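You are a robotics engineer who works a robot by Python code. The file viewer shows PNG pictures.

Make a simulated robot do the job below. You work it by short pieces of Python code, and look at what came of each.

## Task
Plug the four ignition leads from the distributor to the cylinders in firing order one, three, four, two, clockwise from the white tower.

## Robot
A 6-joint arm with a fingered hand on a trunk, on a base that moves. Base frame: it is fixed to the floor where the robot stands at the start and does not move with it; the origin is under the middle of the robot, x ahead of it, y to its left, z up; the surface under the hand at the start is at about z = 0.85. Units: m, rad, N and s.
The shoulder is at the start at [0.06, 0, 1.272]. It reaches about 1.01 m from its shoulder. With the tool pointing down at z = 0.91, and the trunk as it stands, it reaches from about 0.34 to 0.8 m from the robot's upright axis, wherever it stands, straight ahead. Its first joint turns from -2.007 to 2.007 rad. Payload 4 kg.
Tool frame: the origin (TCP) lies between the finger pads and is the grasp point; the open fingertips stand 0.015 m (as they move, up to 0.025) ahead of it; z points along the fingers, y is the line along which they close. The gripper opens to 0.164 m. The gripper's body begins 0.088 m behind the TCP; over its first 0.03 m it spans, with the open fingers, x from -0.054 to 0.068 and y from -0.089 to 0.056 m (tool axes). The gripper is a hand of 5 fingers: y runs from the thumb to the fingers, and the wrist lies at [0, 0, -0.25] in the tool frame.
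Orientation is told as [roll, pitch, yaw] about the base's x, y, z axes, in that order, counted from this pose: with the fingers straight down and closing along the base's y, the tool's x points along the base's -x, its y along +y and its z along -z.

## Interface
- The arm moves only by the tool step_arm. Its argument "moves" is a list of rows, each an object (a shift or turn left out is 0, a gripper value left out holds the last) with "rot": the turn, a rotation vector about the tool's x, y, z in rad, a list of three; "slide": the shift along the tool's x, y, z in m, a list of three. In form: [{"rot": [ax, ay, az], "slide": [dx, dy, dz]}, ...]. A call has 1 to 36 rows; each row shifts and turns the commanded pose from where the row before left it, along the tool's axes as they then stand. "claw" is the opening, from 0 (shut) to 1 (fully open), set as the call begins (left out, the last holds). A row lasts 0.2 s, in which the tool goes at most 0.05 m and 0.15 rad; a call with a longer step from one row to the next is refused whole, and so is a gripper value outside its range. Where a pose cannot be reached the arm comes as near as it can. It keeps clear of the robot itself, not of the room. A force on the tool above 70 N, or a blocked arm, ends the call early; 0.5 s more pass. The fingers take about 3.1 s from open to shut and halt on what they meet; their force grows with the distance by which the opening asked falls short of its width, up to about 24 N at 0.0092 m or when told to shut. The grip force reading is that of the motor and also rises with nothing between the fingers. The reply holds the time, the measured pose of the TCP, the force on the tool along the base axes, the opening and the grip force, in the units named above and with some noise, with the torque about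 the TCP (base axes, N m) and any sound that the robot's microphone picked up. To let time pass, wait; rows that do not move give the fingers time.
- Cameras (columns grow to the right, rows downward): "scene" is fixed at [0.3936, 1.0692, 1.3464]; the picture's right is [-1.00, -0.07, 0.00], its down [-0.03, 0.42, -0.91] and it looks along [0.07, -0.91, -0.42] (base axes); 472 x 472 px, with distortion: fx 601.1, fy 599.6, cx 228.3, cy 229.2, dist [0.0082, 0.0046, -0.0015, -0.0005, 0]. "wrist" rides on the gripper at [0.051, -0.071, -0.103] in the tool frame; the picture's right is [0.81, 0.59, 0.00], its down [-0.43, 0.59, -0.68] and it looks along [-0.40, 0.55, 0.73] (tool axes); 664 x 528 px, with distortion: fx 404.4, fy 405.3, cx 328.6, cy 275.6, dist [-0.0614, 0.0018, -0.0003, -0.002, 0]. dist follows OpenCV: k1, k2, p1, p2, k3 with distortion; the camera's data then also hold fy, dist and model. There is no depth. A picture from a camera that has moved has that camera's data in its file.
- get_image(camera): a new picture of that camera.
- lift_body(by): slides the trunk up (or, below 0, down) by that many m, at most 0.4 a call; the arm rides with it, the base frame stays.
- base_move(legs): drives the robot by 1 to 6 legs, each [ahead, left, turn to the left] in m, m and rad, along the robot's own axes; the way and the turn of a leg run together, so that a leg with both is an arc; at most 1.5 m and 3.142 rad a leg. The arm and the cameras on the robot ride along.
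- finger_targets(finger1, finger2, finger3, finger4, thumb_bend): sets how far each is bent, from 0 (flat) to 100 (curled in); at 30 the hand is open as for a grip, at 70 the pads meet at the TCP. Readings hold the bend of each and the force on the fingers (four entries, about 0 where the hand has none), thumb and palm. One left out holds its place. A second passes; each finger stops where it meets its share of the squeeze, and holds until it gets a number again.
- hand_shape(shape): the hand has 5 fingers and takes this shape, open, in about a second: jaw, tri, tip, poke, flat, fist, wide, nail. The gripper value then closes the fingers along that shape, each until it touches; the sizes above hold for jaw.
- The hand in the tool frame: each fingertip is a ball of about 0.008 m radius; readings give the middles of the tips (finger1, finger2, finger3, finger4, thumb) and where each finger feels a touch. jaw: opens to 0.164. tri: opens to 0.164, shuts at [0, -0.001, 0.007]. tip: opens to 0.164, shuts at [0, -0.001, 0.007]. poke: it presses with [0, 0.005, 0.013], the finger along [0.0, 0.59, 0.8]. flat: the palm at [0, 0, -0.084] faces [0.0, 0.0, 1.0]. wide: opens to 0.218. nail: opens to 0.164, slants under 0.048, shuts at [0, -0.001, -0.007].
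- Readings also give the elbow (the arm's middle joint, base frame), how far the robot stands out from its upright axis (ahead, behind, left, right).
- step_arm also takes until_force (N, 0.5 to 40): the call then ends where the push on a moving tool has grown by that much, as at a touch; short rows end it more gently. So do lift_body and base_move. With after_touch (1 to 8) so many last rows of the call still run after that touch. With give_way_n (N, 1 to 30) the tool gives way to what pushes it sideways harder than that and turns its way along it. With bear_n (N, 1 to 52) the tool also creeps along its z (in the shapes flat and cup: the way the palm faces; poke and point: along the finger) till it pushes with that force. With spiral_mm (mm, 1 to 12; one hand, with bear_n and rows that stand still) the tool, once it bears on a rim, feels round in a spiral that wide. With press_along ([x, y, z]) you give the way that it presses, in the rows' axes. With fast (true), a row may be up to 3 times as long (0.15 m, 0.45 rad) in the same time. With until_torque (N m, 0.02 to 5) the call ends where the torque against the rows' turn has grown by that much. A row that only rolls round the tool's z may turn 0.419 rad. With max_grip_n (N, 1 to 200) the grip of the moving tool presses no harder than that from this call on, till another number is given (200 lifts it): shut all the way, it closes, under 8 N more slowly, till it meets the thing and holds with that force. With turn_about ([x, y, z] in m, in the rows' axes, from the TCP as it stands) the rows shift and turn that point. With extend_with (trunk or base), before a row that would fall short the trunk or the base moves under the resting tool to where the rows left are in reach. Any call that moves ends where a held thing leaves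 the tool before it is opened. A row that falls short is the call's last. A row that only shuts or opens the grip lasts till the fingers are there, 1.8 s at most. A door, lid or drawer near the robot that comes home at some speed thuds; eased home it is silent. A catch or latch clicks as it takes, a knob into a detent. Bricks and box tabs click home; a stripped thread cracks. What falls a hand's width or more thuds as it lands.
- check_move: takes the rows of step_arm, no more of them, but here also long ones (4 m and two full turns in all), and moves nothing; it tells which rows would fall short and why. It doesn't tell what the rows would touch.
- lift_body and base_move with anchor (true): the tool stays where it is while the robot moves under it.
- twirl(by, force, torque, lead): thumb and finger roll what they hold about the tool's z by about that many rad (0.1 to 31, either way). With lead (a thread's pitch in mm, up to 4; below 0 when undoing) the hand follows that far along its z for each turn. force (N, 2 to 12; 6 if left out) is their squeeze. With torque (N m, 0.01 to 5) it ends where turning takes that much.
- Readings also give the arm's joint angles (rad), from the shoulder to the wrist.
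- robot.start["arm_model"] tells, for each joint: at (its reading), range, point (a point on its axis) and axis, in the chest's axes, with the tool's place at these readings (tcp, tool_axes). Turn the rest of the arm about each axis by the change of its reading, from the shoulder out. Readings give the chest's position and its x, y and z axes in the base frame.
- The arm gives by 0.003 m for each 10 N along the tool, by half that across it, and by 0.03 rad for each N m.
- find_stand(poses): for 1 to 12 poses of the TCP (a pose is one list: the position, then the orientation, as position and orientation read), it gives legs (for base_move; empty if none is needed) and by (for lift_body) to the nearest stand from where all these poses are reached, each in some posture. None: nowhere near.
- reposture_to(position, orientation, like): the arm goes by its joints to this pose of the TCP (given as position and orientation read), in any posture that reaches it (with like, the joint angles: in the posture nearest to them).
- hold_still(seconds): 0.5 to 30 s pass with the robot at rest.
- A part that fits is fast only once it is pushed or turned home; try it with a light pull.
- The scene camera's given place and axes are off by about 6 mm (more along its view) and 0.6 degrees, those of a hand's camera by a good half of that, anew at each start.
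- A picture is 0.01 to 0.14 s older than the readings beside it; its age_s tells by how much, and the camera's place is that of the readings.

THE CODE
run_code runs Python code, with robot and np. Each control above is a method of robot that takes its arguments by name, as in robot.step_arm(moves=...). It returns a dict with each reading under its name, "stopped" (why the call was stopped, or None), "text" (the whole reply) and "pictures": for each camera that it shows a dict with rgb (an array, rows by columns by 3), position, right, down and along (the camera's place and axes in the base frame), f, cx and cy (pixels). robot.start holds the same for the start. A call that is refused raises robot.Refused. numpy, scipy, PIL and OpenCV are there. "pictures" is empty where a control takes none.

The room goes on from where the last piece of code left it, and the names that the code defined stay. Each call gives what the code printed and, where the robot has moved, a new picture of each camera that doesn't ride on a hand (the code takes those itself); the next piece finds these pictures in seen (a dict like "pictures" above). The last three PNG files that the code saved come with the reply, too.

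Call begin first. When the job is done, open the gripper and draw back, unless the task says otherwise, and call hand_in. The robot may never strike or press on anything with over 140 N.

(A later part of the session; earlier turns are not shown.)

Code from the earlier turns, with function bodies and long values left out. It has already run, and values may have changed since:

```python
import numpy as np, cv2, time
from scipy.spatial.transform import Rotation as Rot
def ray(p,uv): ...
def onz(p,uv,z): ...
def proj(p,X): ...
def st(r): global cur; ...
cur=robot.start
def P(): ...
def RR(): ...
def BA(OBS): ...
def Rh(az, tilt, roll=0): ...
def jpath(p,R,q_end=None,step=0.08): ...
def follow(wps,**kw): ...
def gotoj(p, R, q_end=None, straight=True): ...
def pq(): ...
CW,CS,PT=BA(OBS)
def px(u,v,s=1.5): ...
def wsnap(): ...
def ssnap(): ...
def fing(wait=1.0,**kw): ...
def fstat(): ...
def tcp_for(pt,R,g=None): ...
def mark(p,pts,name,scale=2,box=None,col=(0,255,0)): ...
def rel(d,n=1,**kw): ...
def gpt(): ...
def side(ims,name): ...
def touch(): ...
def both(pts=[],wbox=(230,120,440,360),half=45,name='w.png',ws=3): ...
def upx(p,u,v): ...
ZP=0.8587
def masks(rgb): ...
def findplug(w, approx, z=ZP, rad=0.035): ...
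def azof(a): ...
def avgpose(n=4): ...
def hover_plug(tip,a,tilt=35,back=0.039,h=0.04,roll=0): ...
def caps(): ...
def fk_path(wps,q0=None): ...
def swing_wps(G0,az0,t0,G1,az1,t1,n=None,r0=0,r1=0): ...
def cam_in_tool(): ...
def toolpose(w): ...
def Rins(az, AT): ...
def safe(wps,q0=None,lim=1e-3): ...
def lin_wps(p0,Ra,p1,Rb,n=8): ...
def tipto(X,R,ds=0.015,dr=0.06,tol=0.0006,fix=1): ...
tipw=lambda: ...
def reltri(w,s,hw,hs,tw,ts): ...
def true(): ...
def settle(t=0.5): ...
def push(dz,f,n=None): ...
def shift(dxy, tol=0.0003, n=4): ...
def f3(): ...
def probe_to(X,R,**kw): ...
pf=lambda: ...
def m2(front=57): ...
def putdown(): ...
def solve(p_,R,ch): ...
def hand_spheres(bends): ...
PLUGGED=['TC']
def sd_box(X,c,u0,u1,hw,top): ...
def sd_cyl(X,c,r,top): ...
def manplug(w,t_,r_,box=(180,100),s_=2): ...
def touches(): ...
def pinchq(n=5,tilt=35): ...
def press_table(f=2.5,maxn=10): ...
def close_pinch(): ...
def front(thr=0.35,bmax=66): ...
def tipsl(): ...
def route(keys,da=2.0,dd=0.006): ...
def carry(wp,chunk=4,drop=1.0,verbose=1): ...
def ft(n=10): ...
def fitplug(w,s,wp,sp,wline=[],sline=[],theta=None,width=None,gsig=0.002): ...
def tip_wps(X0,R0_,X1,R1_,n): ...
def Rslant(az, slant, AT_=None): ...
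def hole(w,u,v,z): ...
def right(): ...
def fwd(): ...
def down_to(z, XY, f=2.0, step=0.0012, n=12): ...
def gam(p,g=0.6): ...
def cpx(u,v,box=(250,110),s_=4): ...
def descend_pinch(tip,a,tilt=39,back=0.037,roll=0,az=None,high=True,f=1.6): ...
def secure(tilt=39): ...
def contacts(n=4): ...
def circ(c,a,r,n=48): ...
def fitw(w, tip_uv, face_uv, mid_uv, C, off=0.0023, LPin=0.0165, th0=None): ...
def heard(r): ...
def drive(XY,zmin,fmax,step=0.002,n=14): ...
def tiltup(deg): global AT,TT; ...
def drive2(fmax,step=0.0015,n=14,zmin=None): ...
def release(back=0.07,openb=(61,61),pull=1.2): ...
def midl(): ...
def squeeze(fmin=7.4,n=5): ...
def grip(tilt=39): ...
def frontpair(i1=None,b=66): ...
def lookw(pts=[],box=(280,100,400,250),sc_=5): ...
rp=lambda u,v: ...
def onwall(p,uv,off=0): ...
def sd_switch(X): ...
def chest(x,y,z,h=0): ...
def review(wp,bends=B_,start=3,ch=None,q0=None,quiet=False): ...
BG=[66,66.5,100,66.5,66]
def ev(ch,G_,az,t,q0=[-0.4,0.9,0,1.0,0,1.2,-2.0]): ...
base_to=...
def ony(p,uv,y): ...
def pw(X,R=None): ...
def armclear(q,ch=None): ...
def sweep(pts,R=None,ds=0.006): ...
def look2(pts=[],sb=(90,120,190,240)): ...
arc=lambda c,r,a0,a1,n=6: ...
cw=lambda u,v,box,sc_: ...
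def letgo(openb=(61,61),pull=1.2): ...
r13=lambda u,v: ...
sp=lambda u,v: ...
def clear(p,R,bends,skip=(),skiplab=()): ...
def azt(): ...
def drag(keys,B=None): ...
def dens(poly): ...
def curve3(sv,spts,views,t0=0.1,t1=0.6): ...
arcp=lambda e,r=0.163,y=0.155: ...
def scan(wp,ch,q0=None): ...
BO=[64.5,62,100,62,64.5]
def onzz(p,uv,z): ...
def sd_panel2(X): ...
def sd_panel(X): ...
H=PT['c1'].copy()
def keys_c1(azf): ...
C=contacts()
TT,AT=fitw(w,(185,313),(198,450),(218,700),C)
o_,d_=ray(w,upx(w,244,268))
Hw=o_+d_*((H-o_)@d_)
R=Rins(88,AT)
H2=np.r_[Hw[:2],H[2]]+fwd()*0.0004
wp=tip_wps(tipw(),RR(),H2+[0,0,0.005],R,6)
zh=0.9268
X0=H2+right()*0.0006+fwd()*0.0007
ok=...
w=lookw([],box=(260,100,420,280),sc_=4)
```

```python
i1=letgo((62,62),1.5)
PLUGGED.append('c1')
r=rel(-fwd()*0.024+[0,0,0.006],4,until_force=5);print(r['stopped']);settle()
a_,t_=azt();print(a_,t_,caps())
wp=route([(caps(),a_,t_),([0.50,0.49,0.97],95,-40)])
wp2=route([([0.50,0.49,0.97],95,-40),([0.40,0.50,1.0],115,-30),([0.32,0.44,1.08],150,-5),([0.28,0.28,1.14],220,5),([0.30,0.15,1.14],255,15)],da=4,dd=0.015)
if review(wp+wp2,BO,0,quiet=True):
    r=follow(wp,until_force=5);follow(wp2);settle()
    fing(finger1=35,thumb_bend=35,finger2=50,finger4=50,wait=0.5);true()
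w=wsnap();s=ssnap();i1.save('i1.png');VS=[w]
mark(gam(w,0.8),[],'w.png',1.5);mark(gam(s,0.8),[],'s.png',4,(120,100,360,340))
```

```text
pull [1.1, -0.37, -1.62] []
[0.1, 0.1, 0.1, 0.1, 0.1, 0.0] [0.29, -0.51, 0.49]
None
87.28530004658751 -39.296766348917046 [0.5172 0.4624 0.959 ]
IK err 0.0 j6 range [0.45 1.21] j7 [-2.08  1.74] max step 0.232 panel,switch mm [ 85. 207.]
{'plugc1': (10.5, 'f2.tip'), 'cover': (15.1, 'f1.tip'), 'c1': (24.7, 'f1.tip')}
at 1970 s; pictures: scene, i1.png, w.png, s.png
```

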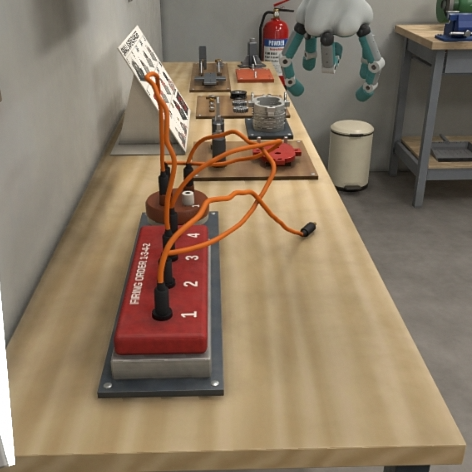

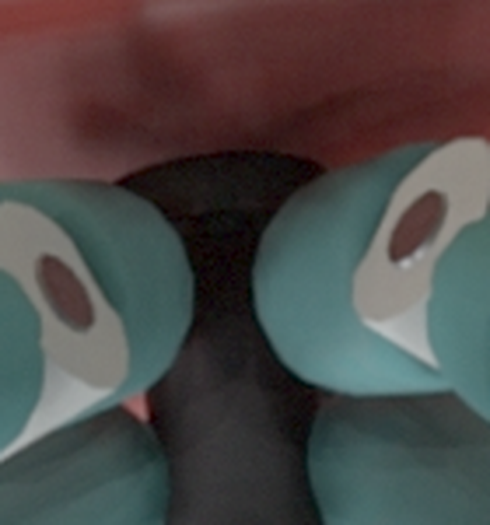

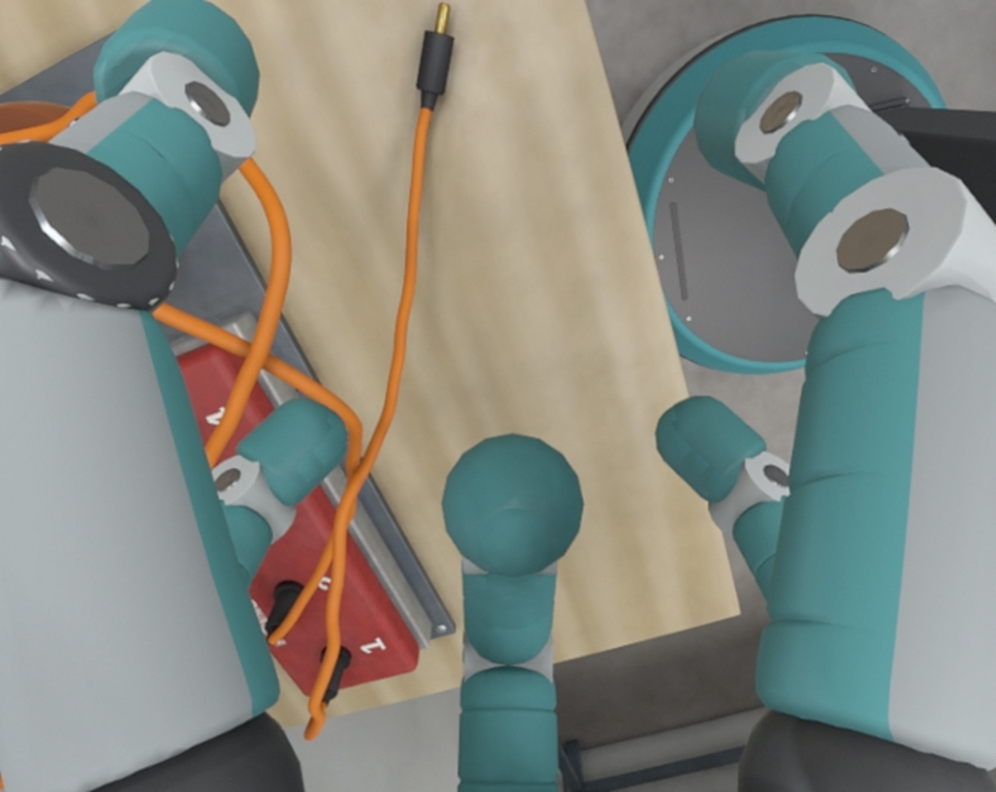

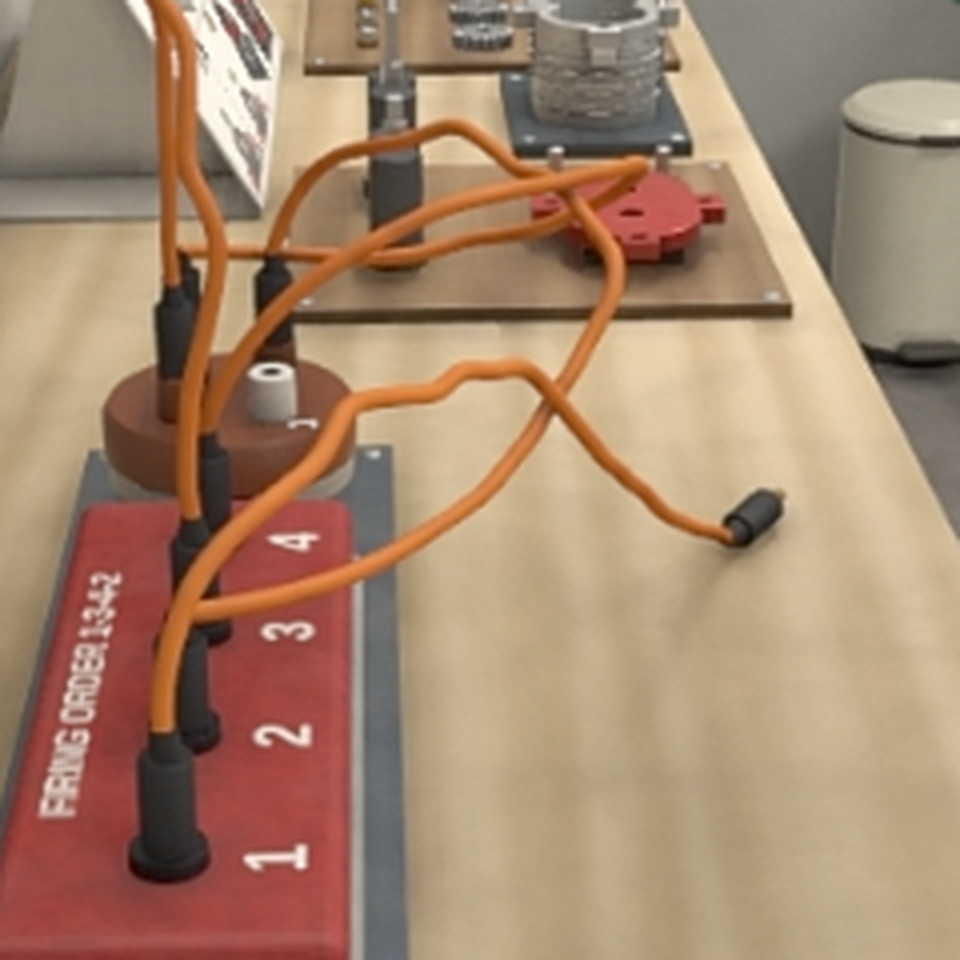

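```python
tip=onz(w,px(444,3),ZP);rear=onz(w,px(427,108),ZP);a=(tip-rear)/np.linalg.norm(tip-rear);print(tip,rear,azof(a));tipR,aR=tip,a;GR=tip-a*0.032
fing(finger1=55,thumb_bend=55,finger2=61,finger4=61,wait=0.8);true();B2=[55,61,100,61,55]
az0=azof(aR)%360
a_,t_=azt();wp=route([(caps(),a_,t_),([0.27,0.07,1.12],az0,4),([0.27,0.06,0.96],az0,4)],da=4,dd=0.02)
if review(wp,B2,0,quiet=True):
    follow(wp);settle()
    base_to(-0.145,0.1,anchor=True);r=st(robot.lift_body(by=-0.17,anchor=True));base_to(-0.145,-0.15,anchor=True);settle();print(cur['chest position'],P());pq()
    wp=route([(caps(),az0,4),([0.28,0.065,0.89],az0,4),(GR+[0,0,0.03],az0,4)],da=4,dd=0.01)
    if review(wp,B2,0): follow(wp,until_force=4);settle()
w,s=look2([tipR],sb=(240,120,360,260))
```

```text
[0.302  0.0266 0.8587] [0.328  0.0772 0.8587] -117.19789583772022
IK err 0.0 j6 range [0.47 0.77] j7 [-2.34 -2.12] max step 0.059 panel,switch mm [233. 386.]
{}
None [-0.1411, 0.1113, 0.011] 1982.0
None [-0.1461, -0.1473, -0.004] 1991.0
[-0.1453, -0.1479, 1.1529] [0.2695 0.0727 0.9727]
q [-0.581, 0.25, 0.0, 2.121, -0.045, 0.833, -1.117]
[[-0.58  0.28  2.12 -0.05  0.81 -1.11]
 [-0.57  0.31  2.13 -0.05  0.76 -1.12]
 [-0.56  0.35  2.13 -0.05  0.72 -1.13]
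 [-0.55  0.39  2.14 -0.06  0.67 -1.13]
 [-0.53  0.43  2.12 -0.06  0.66 -1.15]
 [-0.5   0.45  2.07 -0.06  0.68 -1.18]]
IK err 0.0 j6 range [0.65 0.81] j7 [-1.19 -1.11] max step 0.023 panel,switch mm [229. 409.]
{}
at 1998 s; pictures: scene, w.png
```

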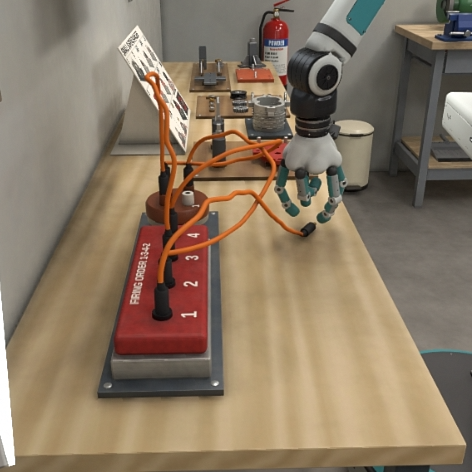

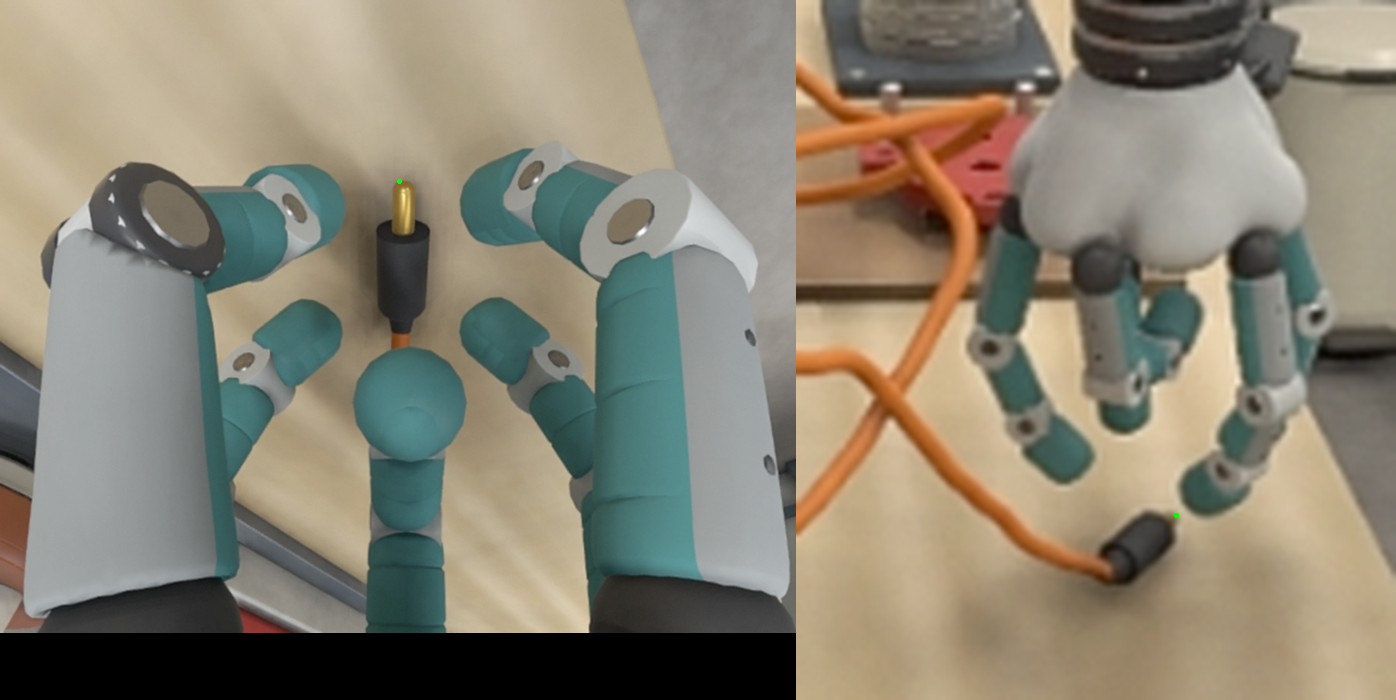

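```python
tip=onz(w,px(402,182,1.2),ZP);rear=onz(w,px(401,332,1.2),ZP);a=(tip-rear)/np.linalg.norm(tip-rear);print(tip,rear,azof(a))
az0=azof(a)%360
descend_pinch(tip,a,tilt=4,back=0.032,high=True,f=1.2)
fing(finger2=100,finger4=100,wait=0.5);fstat();squeeze(6.0,3)
rel([0,0,0.005],2);settle();print(caps(),cur['mean force'],cur['finger forces'])
wp=route([(caps(),az0,4),([0.28,0.085,0.865],170,4)])
if review(wp,[55,66,100,66,55],0,quiet=True): carry(wp,chunk=6,verbose=2);print(cur['mean force'])
w,s=look2(sb=(240,130,370,270))
```

```text
[0.3014 0.0271 0.8587] [0.3285 0.0804 0.8587] -116.9861651051886
xy err [0.3 2.9]
xy err [-0.1 -0.4]
press [0.3157 0.0572 0.8588] [0.1, 2.0, 0.0, 1.2, 0.1, 0.1] [-0.52, 0.12, 2.21]
bend [55.0, 67.0, 100.0, 69.0, 55.0] ff [0.0, 9.4, 0.0, 8.8, 0.1, 0.1] tips(s,l,z)mm [[31.2, 23.2, 7.2], [-1.6, 16.1, 6.5], [21.5, 0.9, -46.8], [-2.2, -11.5, 5.1], [31.4, -22.4, 6.4]]
['finger2'] 67.0 69.0 9.0 9.1 [[-2.1, 14.1, 5.4], [-1.9, -13.0, 5.0]]
[0.3137 0.0537 0.8651] [0.46, 0.59, -0.27] [0.1, 8.6, 0.0, 8.7, 0.0, 0.0]
IK err 0.0 j6 range [0.6  0.64] j7 [-1.15  0.03] max step 0.033 panel,switch mm [243. 413.]
{'table': (5.6, 'f4.tip')}
0 [0.306 0.06  0.867] [0.0, 8.7, 0.1, 8.8, 0.0] z [5.1, 4.8] sep 27.1 l 1.6
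12 [0.297 0.071 0.864] [0.0, 8.7, 0.0, 8.7, 0.1] z [4.5, 4.9] sep 27.1 l 1.6
24 [0.285 0.082 0.865] [0.0, 8.7, 0.1, 8.7, 0.1] z [5.8, 5.0] sep 27.1 l 1.6
36 [0.278 0.088 0.867] [0.1, 8.7, 0.0, 8.7, 0.0] z [5.0, 4.8] sep 27.1 l 1.6
[0.07, 0.03, -0.02]
at 2023 s; pictures: scene, w.png
```

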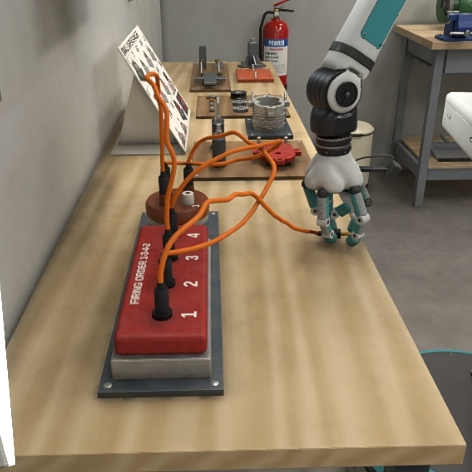

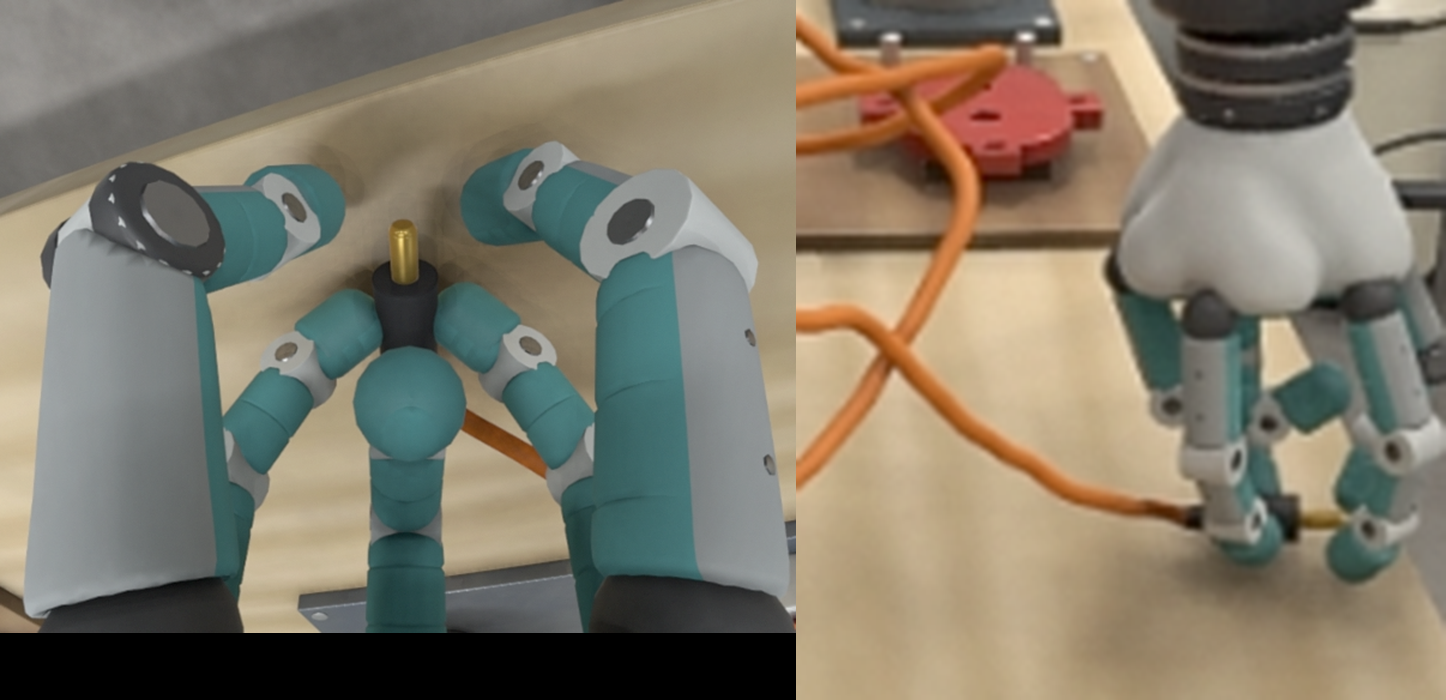

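```python
wp=route([(caps(),170,4),([0.284,0.07,0.865],220,4),([0.285,0.06,0.864],263,4)])
carry(wp,chunk=10,verbose=0)
rel([0,0,-0.006],4,until_force=1.5);settle();print(caps(),cur['mean force'])
fing(finger2=61,finger4=61,wait=0.5);true()
rel([0,0,0.022],4);settle();G1=caps()
wp=route([(G1,263,4),([0.286,0.068,0.885],263,39)],da=4)
if review(wp,[57,61,100,61,57],0):
    follow(wp);fing(finger1=57,thumb_bend=57,wait=0.5);settle()
w=wsnap();s=ssnap();side([mark(w,[],None,2,(180,100,490,400)),mark(gam(s,0.8),[],None,3.5,(220,110,390,280))],'w.png')
```

```text
[0.2827 0.0576 0.8598] [-0.18, -0.14, -0.31]
[[-0.58  0.49  2.1  -0.17  0.64 -1.36]
 [-0.61  0.52  2.06 -0.23  0.72 -1.29]
 [-0.64  0.54  2.02 -0.28  0.79 -1.23]
 [-0.66  0.57  1.98 -0.32  0.87 -1.18]
 [-0.69  0.6   1.93 -0.35  0.94 -1.14]
 [-0.71  0.63  1.89 -0.37  1.02 -1.11]
 [-0.73  0.66  1.85 -0.4   1.09 -1.08]
 [-0.75  0.7   1.8  -0.42  1.16 -1.06]
 [-0.77  0.74  1.76 -0.44  1.24 -1.05]]
IK err 0.0 j6 range [0.64 1.24] j7 [-1.36 -1.05] max step 0.075 panel,switch mm [273. 377.]
{'table': (4.9, 'f4.tip')}
at 2044 s; pictures: scene, w.png
```

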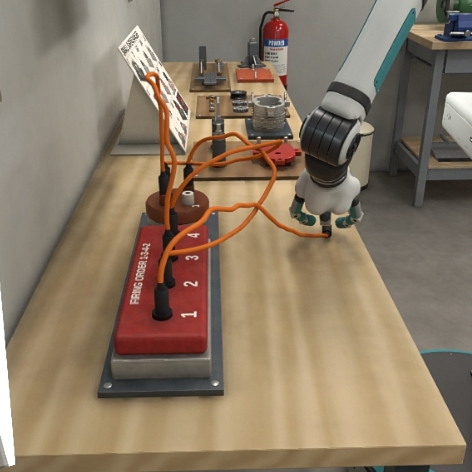

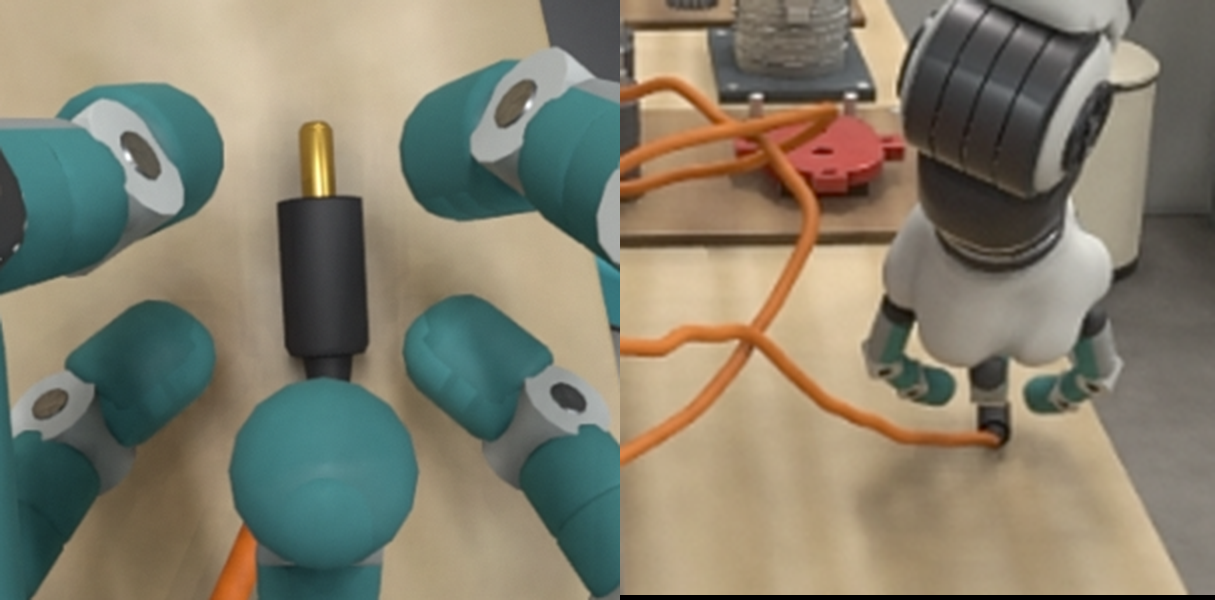

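```python
tip,a=manplug(w,(315,122),(328,355))
descend_pinch(tip,a,back=0.0405,high=True)
ff=cur['finger forces'];print(ff)
i0=mark(wsnap(),[],None,2.5,(230,120,440,360))
if min(ff[1],ff[3])>1.3:
    i1=grip();side([i0,i1],'w.png')
else: i0.save('w.png')
```

```text
[0.2808 0.0241 0.8587] -93.96747529332032 len 0.048563441361056656
xy err [ 0.1 -0.1]
press [0.2828 0.0657 0.8586] [0.1, 1.7, 0.0, 1.6, 0.0, 0.0] [0.03, 0.17, 2.65]
[0.1, 1.7, 0.0, 1.6, 0.0, 0.0]
bend [56.0, 66.0, 100.0, 68.0, 56.0] ff [0.1, 4.3, 0.0, 4.1, 0.0, 0.0] tips(s,l,z)mm [[29.8, 21.3, 7.0], [-4.4, 15.8, 6.2], [21.5, 0.9, -46.8], [-4.1, -12.7, 4.8], [30.0, -21.8, 5.2]]
['finger2'] 68.0 67.0 5.4 5.4 [[-3.5, 13.5, 4.0], [-3.7, -15.5, 6.3]]
['finger4'] 67.0 68.0 6.2 6.1 [[-4.0, 15.0, 5.6], [-2.3, -13.8, 4.4]]
['finger2', 'finger4'] 67.0 69.0 7.9 7.7 [[-3.1, 14.8, 5.4], [-1.2, -13.4, 5.7]]
contact down f2,f4, sep, z2,z4 (mm) [ 5.1  5.4 16.8  4.8  5.4] [0.1, 8.0, 0.0, 7.8, 0.0, 0.1]
at 2062 s; pictures: scene, w.png
```

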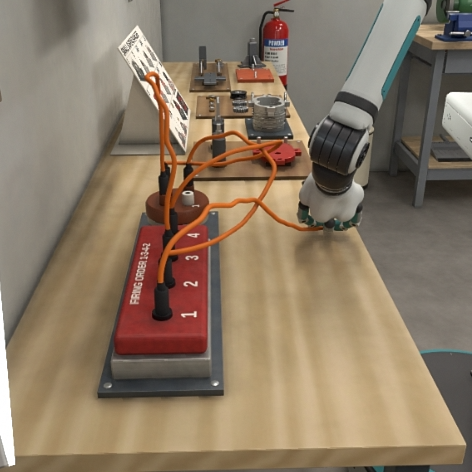

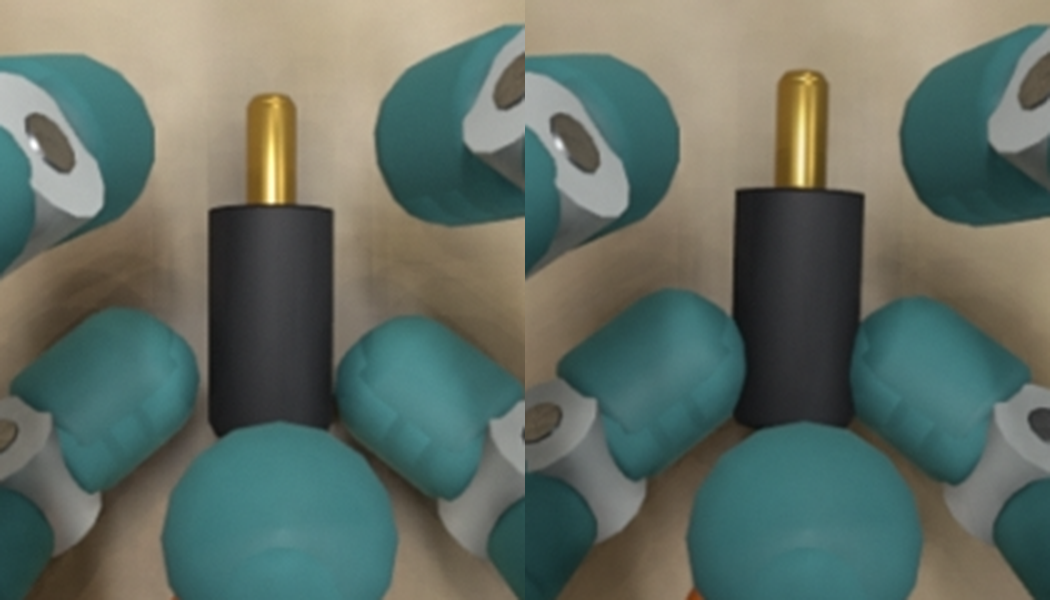

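```python
frontpair(i1)
a_,t_=azt()
keys=[(caps(),a_,t_),([0.285,0.075,0.893],258,15),([0.288,0.088,0.90],213,8),([0.292,0.10,0.905],165,0),([0.30,0.115,0.907],154,-25),([0.325,0.125,0.908],153,-46)]
wp=route(keys)
if review(wp,BG): ok=carry(wp,chunk=6,verbose=2)
print(cur['mean force'],cur['torque'])
w=wsnap();s=ssnap()
side([mark(gam(w,0.8),[],None,1.2).rotate(180),mark(gam(s,0.8),[],None,2.6,(140,70,420,310))],'w.png')
```

```text
bend [65.0, 68.0, 100.0, 68.0, 65.0] ff [2.3, 7.2, 0.0, 9.1, 0.0, 0.0] tips(s,l,z)mm [[14.5, 9.6, 7.2], [-3.1, 14.8, 5.4], [21.5, 0.9, -46.8], [-2.3, -12.8, 4.9], [15.0, -10.9, 5.2]]
bend [66.0, 68.0, 100.0, 68.0, 65.0] ff [1.7, 8.5, 0.1, 8.3, 1.9, 0.0] tips(s,l,z)mm [[14.8, 8.9, 6.2], [-3.1, 14.8, 5.4], [21.5, 0.9, -46.8], [-3.6, -13.3, 4.8], [13.2, -9.4, 5.0]]
F [ 0.0667 -0.1533 -0.4833] T [-0.01    0.0067  0.0067] sdT [0.0216 0.0094 0.0047]
contacts s,l,z [[9.9, 5.9, 12.5], [-4.1, 8.1, 5.0], [nan, nan, nan], [-2.8, -7.8, 4.7], [8.6, -4.8, 10.3]]
[[-0.77  0.73  1.8  -0.45  1.17 -1.06]
 [-0.62  0.5   1.99 -0.17  0.86 -1.08]
 [-0.57  0.47  2.01 -0.01  0.81 -0.67]
 [-0.57  0.42  2.07  0.04  0.69 -0.13]
 [-0.74  0.38  2.17 -0.49  0.53  0.91]]
IK err 0.0 j6 range [0.53 1.17] j7 [-1.19  1.9 ] max step 0.098 panel,switch mm [237. 387.]
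{'table': (19.2, 'f4.tip')}
0 [0.285 0.067 0.882] [1.4, 8.3, 0.0, 8.6, 1.1] z [5.3, 5.1] sep 29.3 l -0.3
12 [0.287 0.077 0.897] [1.2, 8.3, 0.1, 8.4, 1.1] z [5.1, 4.9] sep 29.3 l -0.3
24 [0.289 0.083 0.899] [1.2, 8.3, 0.1, 8.3, 1.1] z [5.0, 4.9] sep 29.3 l -0.3
36 [0.289 0.09  0.902] [1.1, 8.3, 0.1, 8.1, 1.3] z [4.7, 5.1] sep 27.7 l 0.5
48 [0.291 0.097 0.907] [1.0, 8.4, 0.0, 7.9, 1.2] z [4.9, 5.5] sep 27.7 l 0.5
60 [0.295 0.106 0.909] [1.0, 8.4, 0.1, 7.7, 1.4] z [5.2, 4.8] sep 27.4 l 0.3
72 [0.309 0.119 0.908] [1.2, 8.2, 0.0, 7.6, 1.3] z [4.7, 4.6] sep 27.4 l 0.3
84 [0.325 0.126 0.909] [1.0, 8.2, 0.0, 7.6, 1.4] z [4.6, 4.7] sep 27.4 l 0.3
[-0.09, 0.17, -0.39] [-0.01, 0.02, 0.02]
at 2093 s; pictures: scene, w.png
```

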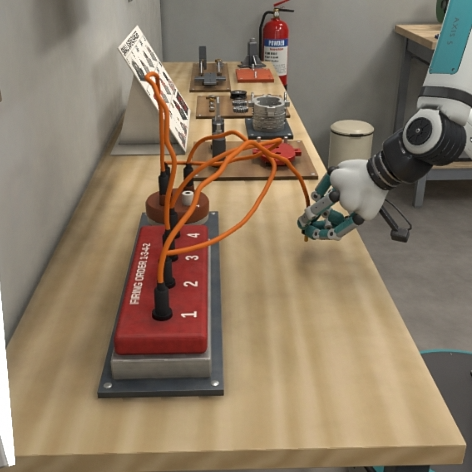

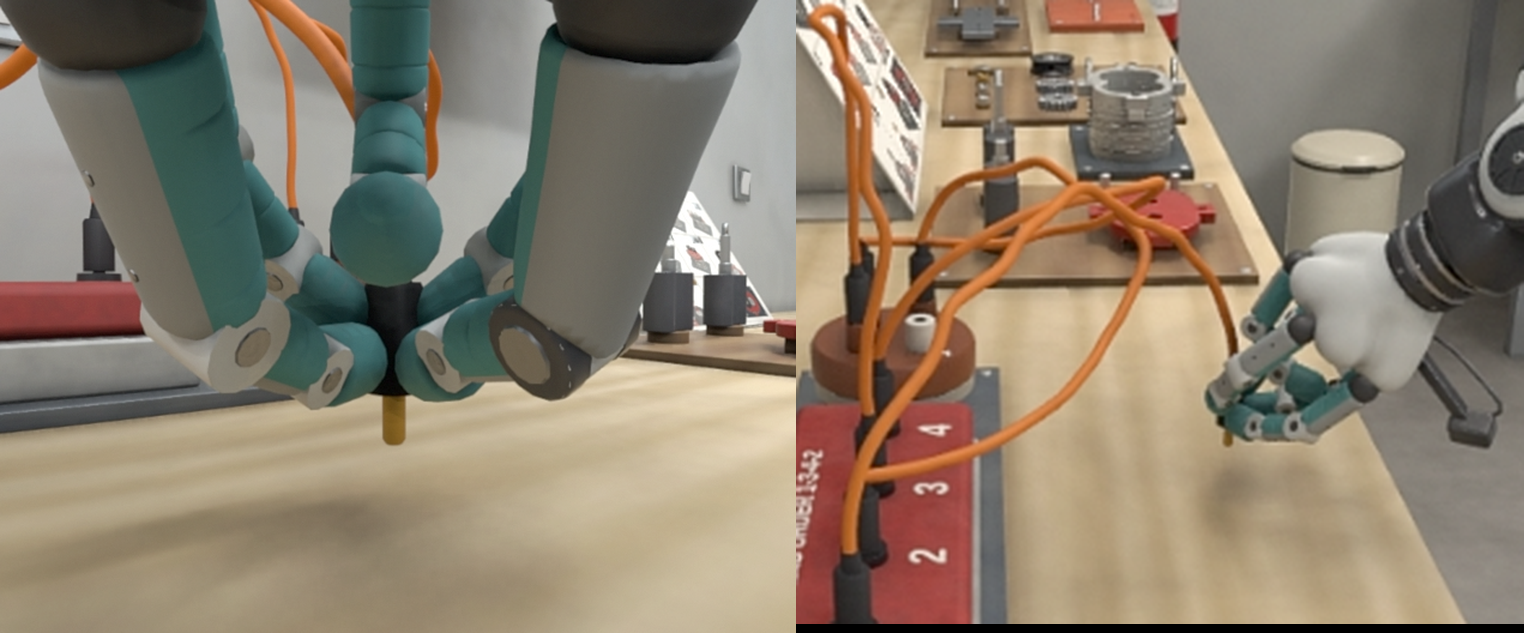

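```python
i0=mark(gam(wsnap(),0.8),[],None,2,(230,120,440,360))
wp=route([(caps(),153,-46),([0.37,0.122,0.905],153,-46),([0.425,0.115,0.91],153,-46)])
if review(wp,BG,quiet=True): ok=carry(wp,chunk=3,verbose=1)
print(cur['mean force'],cur['torque'])
w=wsnap();s=ssnap()
side([i0,mark(gam(w,0.8),[],None,2,(230,120,440,360)),mark(gam(s,0.8),[],None,2.8,(130,50,370,290))],'w.png')
```

```text
IK err 0.0 j6 range [0.79 0.84] j7 [1.74 1.89] max step 0.011 panel,switch mm [322. 355.]
{}
0 [0.341 0.124 0.907] [1.2, 8.1, 0.0, 7.8, 1.2] z [5.2, 5.3] sep 27.4 l 0.3
3 [0.356 0.123 0.905] [1.0, 8.1, 0.0, 7.8, 1.2] z [4.7, 5.0] sep 27.4 l 0.3
6 [0.374 0.124 0.904] [0.9, 8.1, 0.1, 7.8, 1.0] z [4.8, 4.7] sep 27.4 l 0.3
9 [0.391 0.121 0.905] [0.9, 8.1, 0.0, 7.9, 1.0] z [4.1, 5.7] sep 27.4 l 0.3
12 [0.405 0.12  0.906] [1.1, 8.0, 0.0, 7.7, 1.0] z [4.5, 4.9] sep 27.4 l 0.3
15 [0.423 0.116 0.909] [1.0, 8.0, 0.0, 7.7, 1.0] z [5.4, 4.8] sep 27.4 l 0.3
[-0.05, 0.04, -0.28] [0.0, -0.04, 0.03]
at 2101 s; pictures: scene, w.png
```

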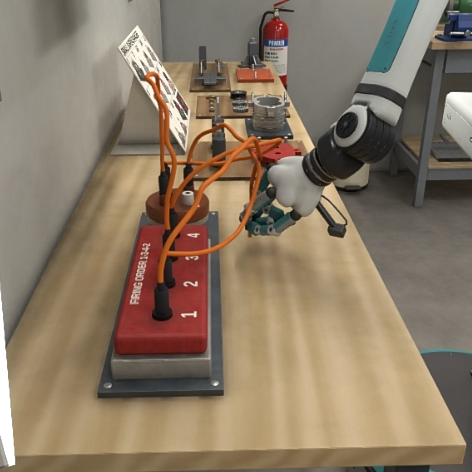

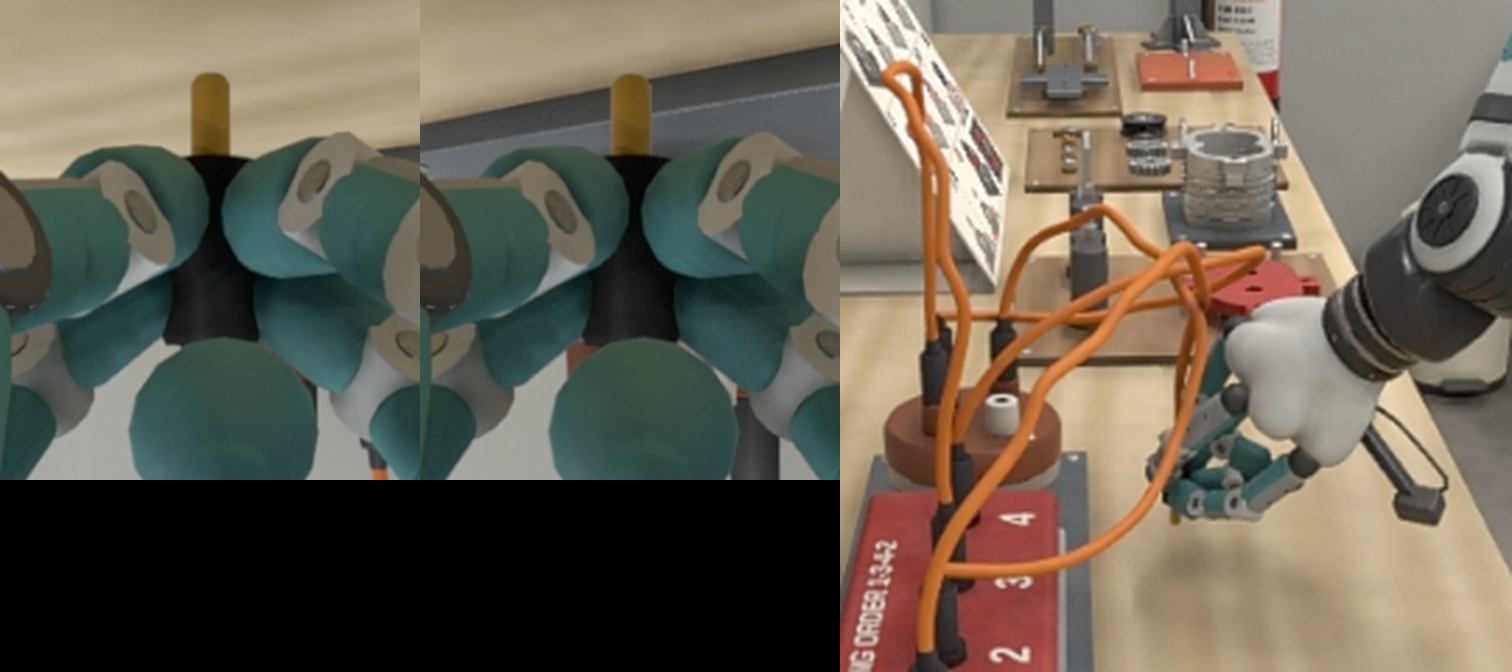

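```python
wp=route([(caps(),153,-46),([0.44,0.113,0.95],153,-46),([0.475,0.108,0.987],153,-46)])
if review(wp,BG,quiet=True): ok=carry(wp,chunk=3,verbose=1)
print(cur['mean force'],cur['torque'])
w=wsnap();s=ssnap()
side([mark(gam(w,0.8),[],None,1.2).rotate(180),mark(gam(s,0.8),[],None,2.8,(110,30,350,270))],'w.png')
```

```text
IK err 0.0 j6 range [0.79 0.8 ] j7 [1.46 1.72] max step 0.017 panel,switch mm [233. 286.]
{}
0 [0.429 0.116 0.923] [1.0, 8.1, 0.0, 7.8, 0.9] z [4.5, 5.0] sep 27.4 l 0.3
3 [0.432 0.117 0.938] [1.0, 8.1, 0.0, 7.8, 1.0] z [4.5, 5.2] sep 27.4 l 0.3
6 [0.442 0.116 0.951] [1.0, 8.1, 0.1, 7.8, 1.1] z [5.0, 5.4] sep 27.4 l 0.3
9 [0.455 0.113 0.965] [1.0, 8.1, 0.0, 7.8, 1.0] z [5.6, 5.6] sep 27.4 l 0.3
12 [0.466 0.111 0.977] [1.0, 8.2, 0.0, 7.8, 0.9] z [5.1, 4.8] sep 27.4 l 0.3
15 [0.474 0.11  0.983] [1.0, 8.0, 0.0, 7.8, 0.9] z [4.6, 5.7] sep 27.4 l 0.3
[-0.47, -0.04, -0.22] [0.0, 0.0, -0.01]
at 2107 s; pictures: scene, w.png
```

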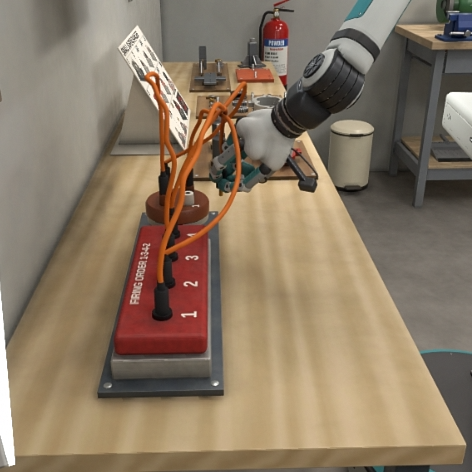

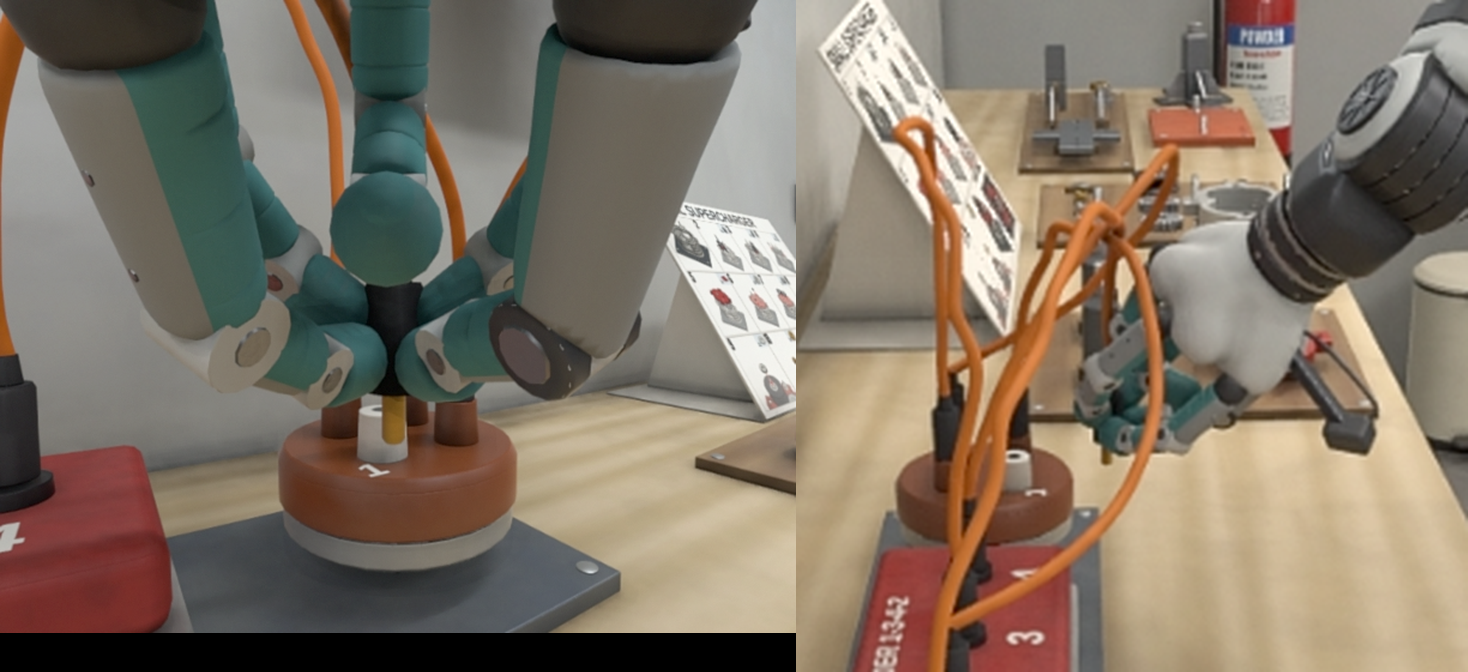

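```python
H=PT['TW'].copy();H[2]=0.9385
wp=route([(caps(),153,-46),(H+[-0.012,0.006,0.051],153,-46)])
if review(wp,BG,quiet=True): ok=carry(wp,chunk=3,verbose=1)
print(cur['mean force'],cur['torque'])
w,s=both([H],wbox=(270,60,400,280),ws=3.27)
```

```text
IK err 0.0 j6 range [0.77 0.8 ] j7 [1.36 1.45] max step 0.011 panel,switch mm [205. 256.]
{'plugTC': (23.9, 'f4.tip')}
0 [0.487 0.108 0.985] [1.0, 8.1, 0.1, 7.8, 1.0] z [5.1, 5.0] sep 27.4 l 0.3
3 [0.502 0.102 0.988] [1.0, 8.1, 0.1, 7.8, 1.0] z [5.5, 6.0] sep 27.4 l 0.3
6 [0.518 0.095 0.987] [0.9, 8.1, 0.0, 7.8, 1.0] z [5.1, 5.1] sep 27.4 l 0.3
9 [0.526 0.092 0.988] [0.9, 8.1, 0.1, 7.9, 0.8] z [5.0, 4.9] sep 27.4 l 0.3
[-0.6, 0.02, -0.44] [-0.05, 0.01, 0.0]
at 2112 s; pictures: scene, w.png
```

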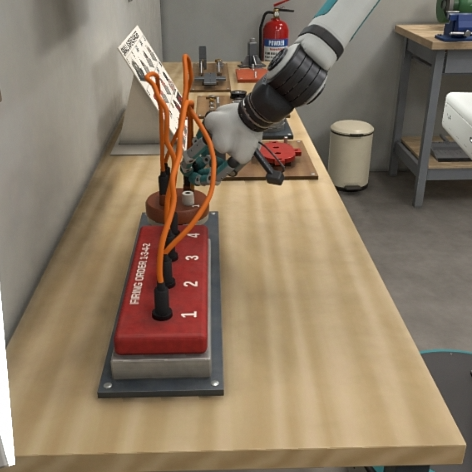

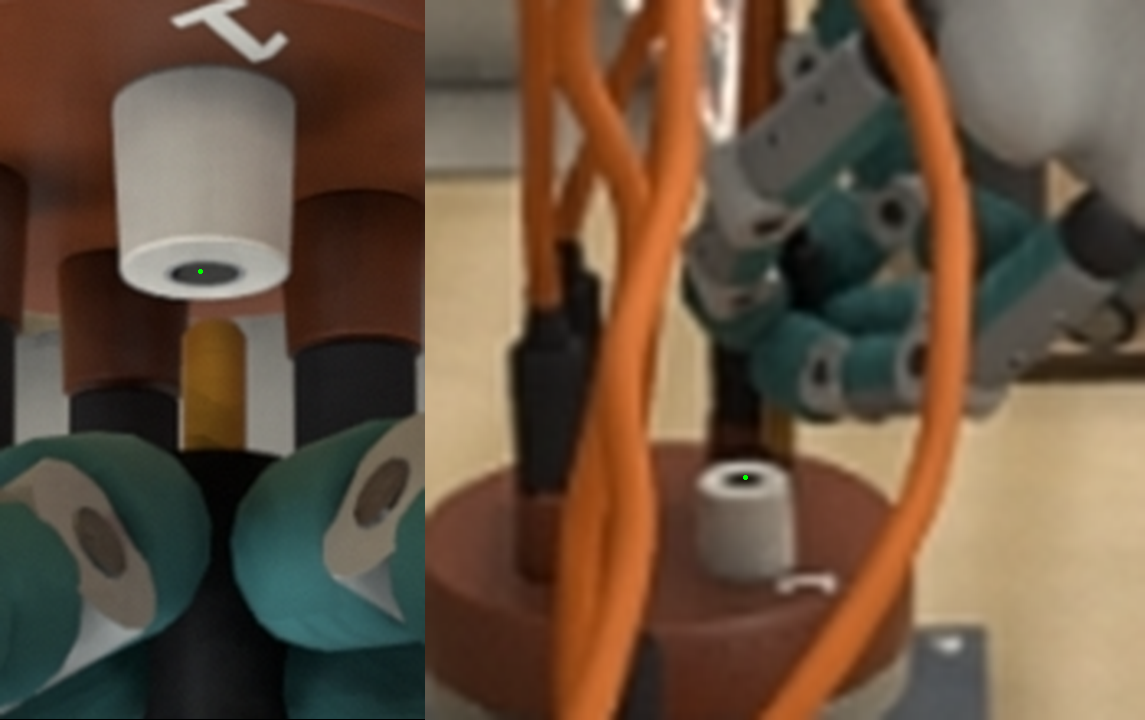

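```python
C=contacts();TT,AT=fitw(w,(213,319),(216,449),(218,700),C)
o_,d_=ray(w,upx(w,205,273));Hw=o_+d_*((H-o_)@d_);print('hole by wrist',np.round((Hw-H)*1000,1),right(),fwd())
print('tip now',np.round((tipw()-H)*1000,1),'scene px of tip',(proj(s,tipw())[0]-s['box'][:2]+.5)*s['sc']+s['off'])
R=Rins(153,AT);print(np.degrees(np.linalg.norm(Rot.from_matrix(R@RR().T).as_rotvec())))
H2=np.r_[Hw[:2],H[2]]+fwd()*0.0006
wp=tip_wps(tipw(),RR(),H2+[0,0,0.0045],R,6)
if review(wp,BG,0,quiet=True):
    carry(wp,verbose=1,chunk=3);shift(H2)
print(np.round((tipw()-H2)*1000,1),RR()@AT);pq()
w,s=both([H2,tipw()],wbox=(290,100,380,220),ws=6,half=25)
```

```text
tip(s,l,z)mm [22.5  1.1 36. ] theta,phi [47.6 -0.4] pinch from tip 40.0 res [ 0.  -0.   0.3 -0.5  0.2 -0. ]
hole by wrist [0.3 0.5 0.2] [0.453  0.8915 0.    ] [ 0.8919 -0.4523  0.    ]
tip now [-8.3  5.8  9.9] scene px of tip [778.3247 872.5722]
3.553121771232607
IK err 0.0 j6 range [0.73 0.76] j7 [1.25 1.34] max step 0.019 panel,switch mm [195. 251.]
{'plugTC': (10.0, 'f4.2'), 'TW': (21.6, 'f1.tip'), 'plugTA': (16.9, 'f2.tip')}
0 [0.529 0.091 0.985] [0.9, 8.1, 0.0, 7.8, 0.8] z [5.3, 5.0] sep 27.4 l 0.3
3 [0.534 0.086 0.983] [0.2, 7.8, 0.1, 7.4, 0.9] z [5.6, 4.9] sep 27.6 l 0.4
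[-0.   0.7  4. ] [ 0.0004  0.001  -1.    ]
q [-0.6, 0.618, 0.0, 1.703, -1.08, 0.73, 1.258]
at 2121 s; pictures: scene, w.png
```

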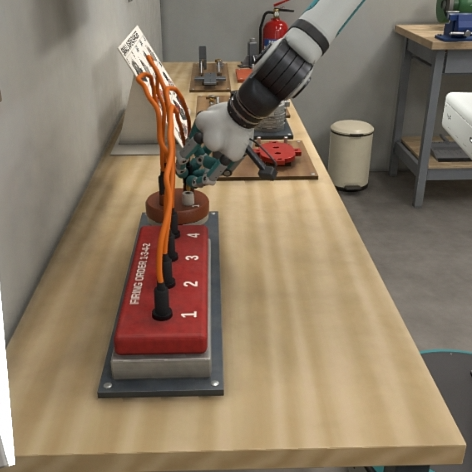

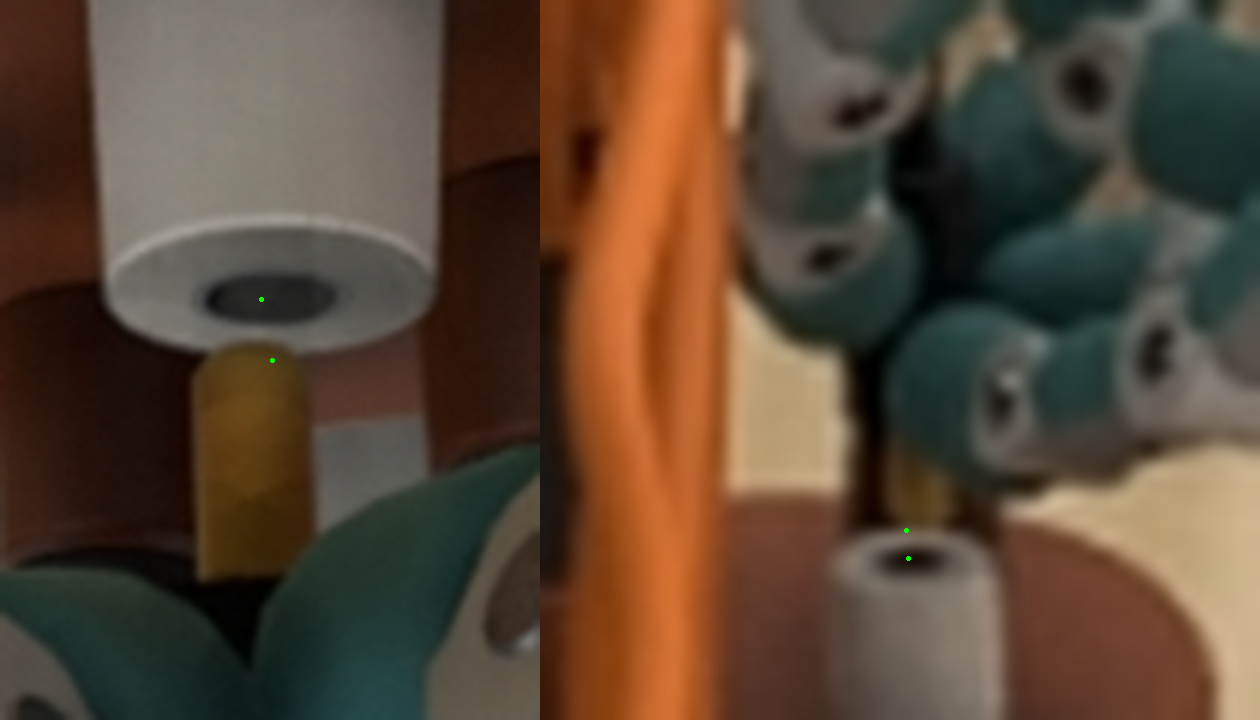

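```python
fstat();ft(2)
w,s=both([H2,tipw()],wbox=(270,60,400,280),ws=3.27)
```

```text
bend [65.0, 68.0, 100.0, 68.0, 65.0] ff [0.2, 7.8, 0.1, 7.4, 1.0, 0.0] tips(s,l,z)mm [[15.3, 7.9, 6.8], [-2.8, 14.2, 5.4], [21.5, 0.9, -46.8], [-2.9, -13.3, 4.6], [13.3, -8.4, 4.9]]
F [-0.095 -0.05  -0.4  ] T [-0.03  -0.02  -0.005] sdT [0.    0.    0.015]
contacts s,l,z [[11.0, 3.0, 11.4], [-3.6, 9.2, 5.1], [nan, nan, nan], [-2.0, -8.7, 5.6], [8.3, -5.2, 8.0]]
at 2122 s; pictures: scene, w.png
```

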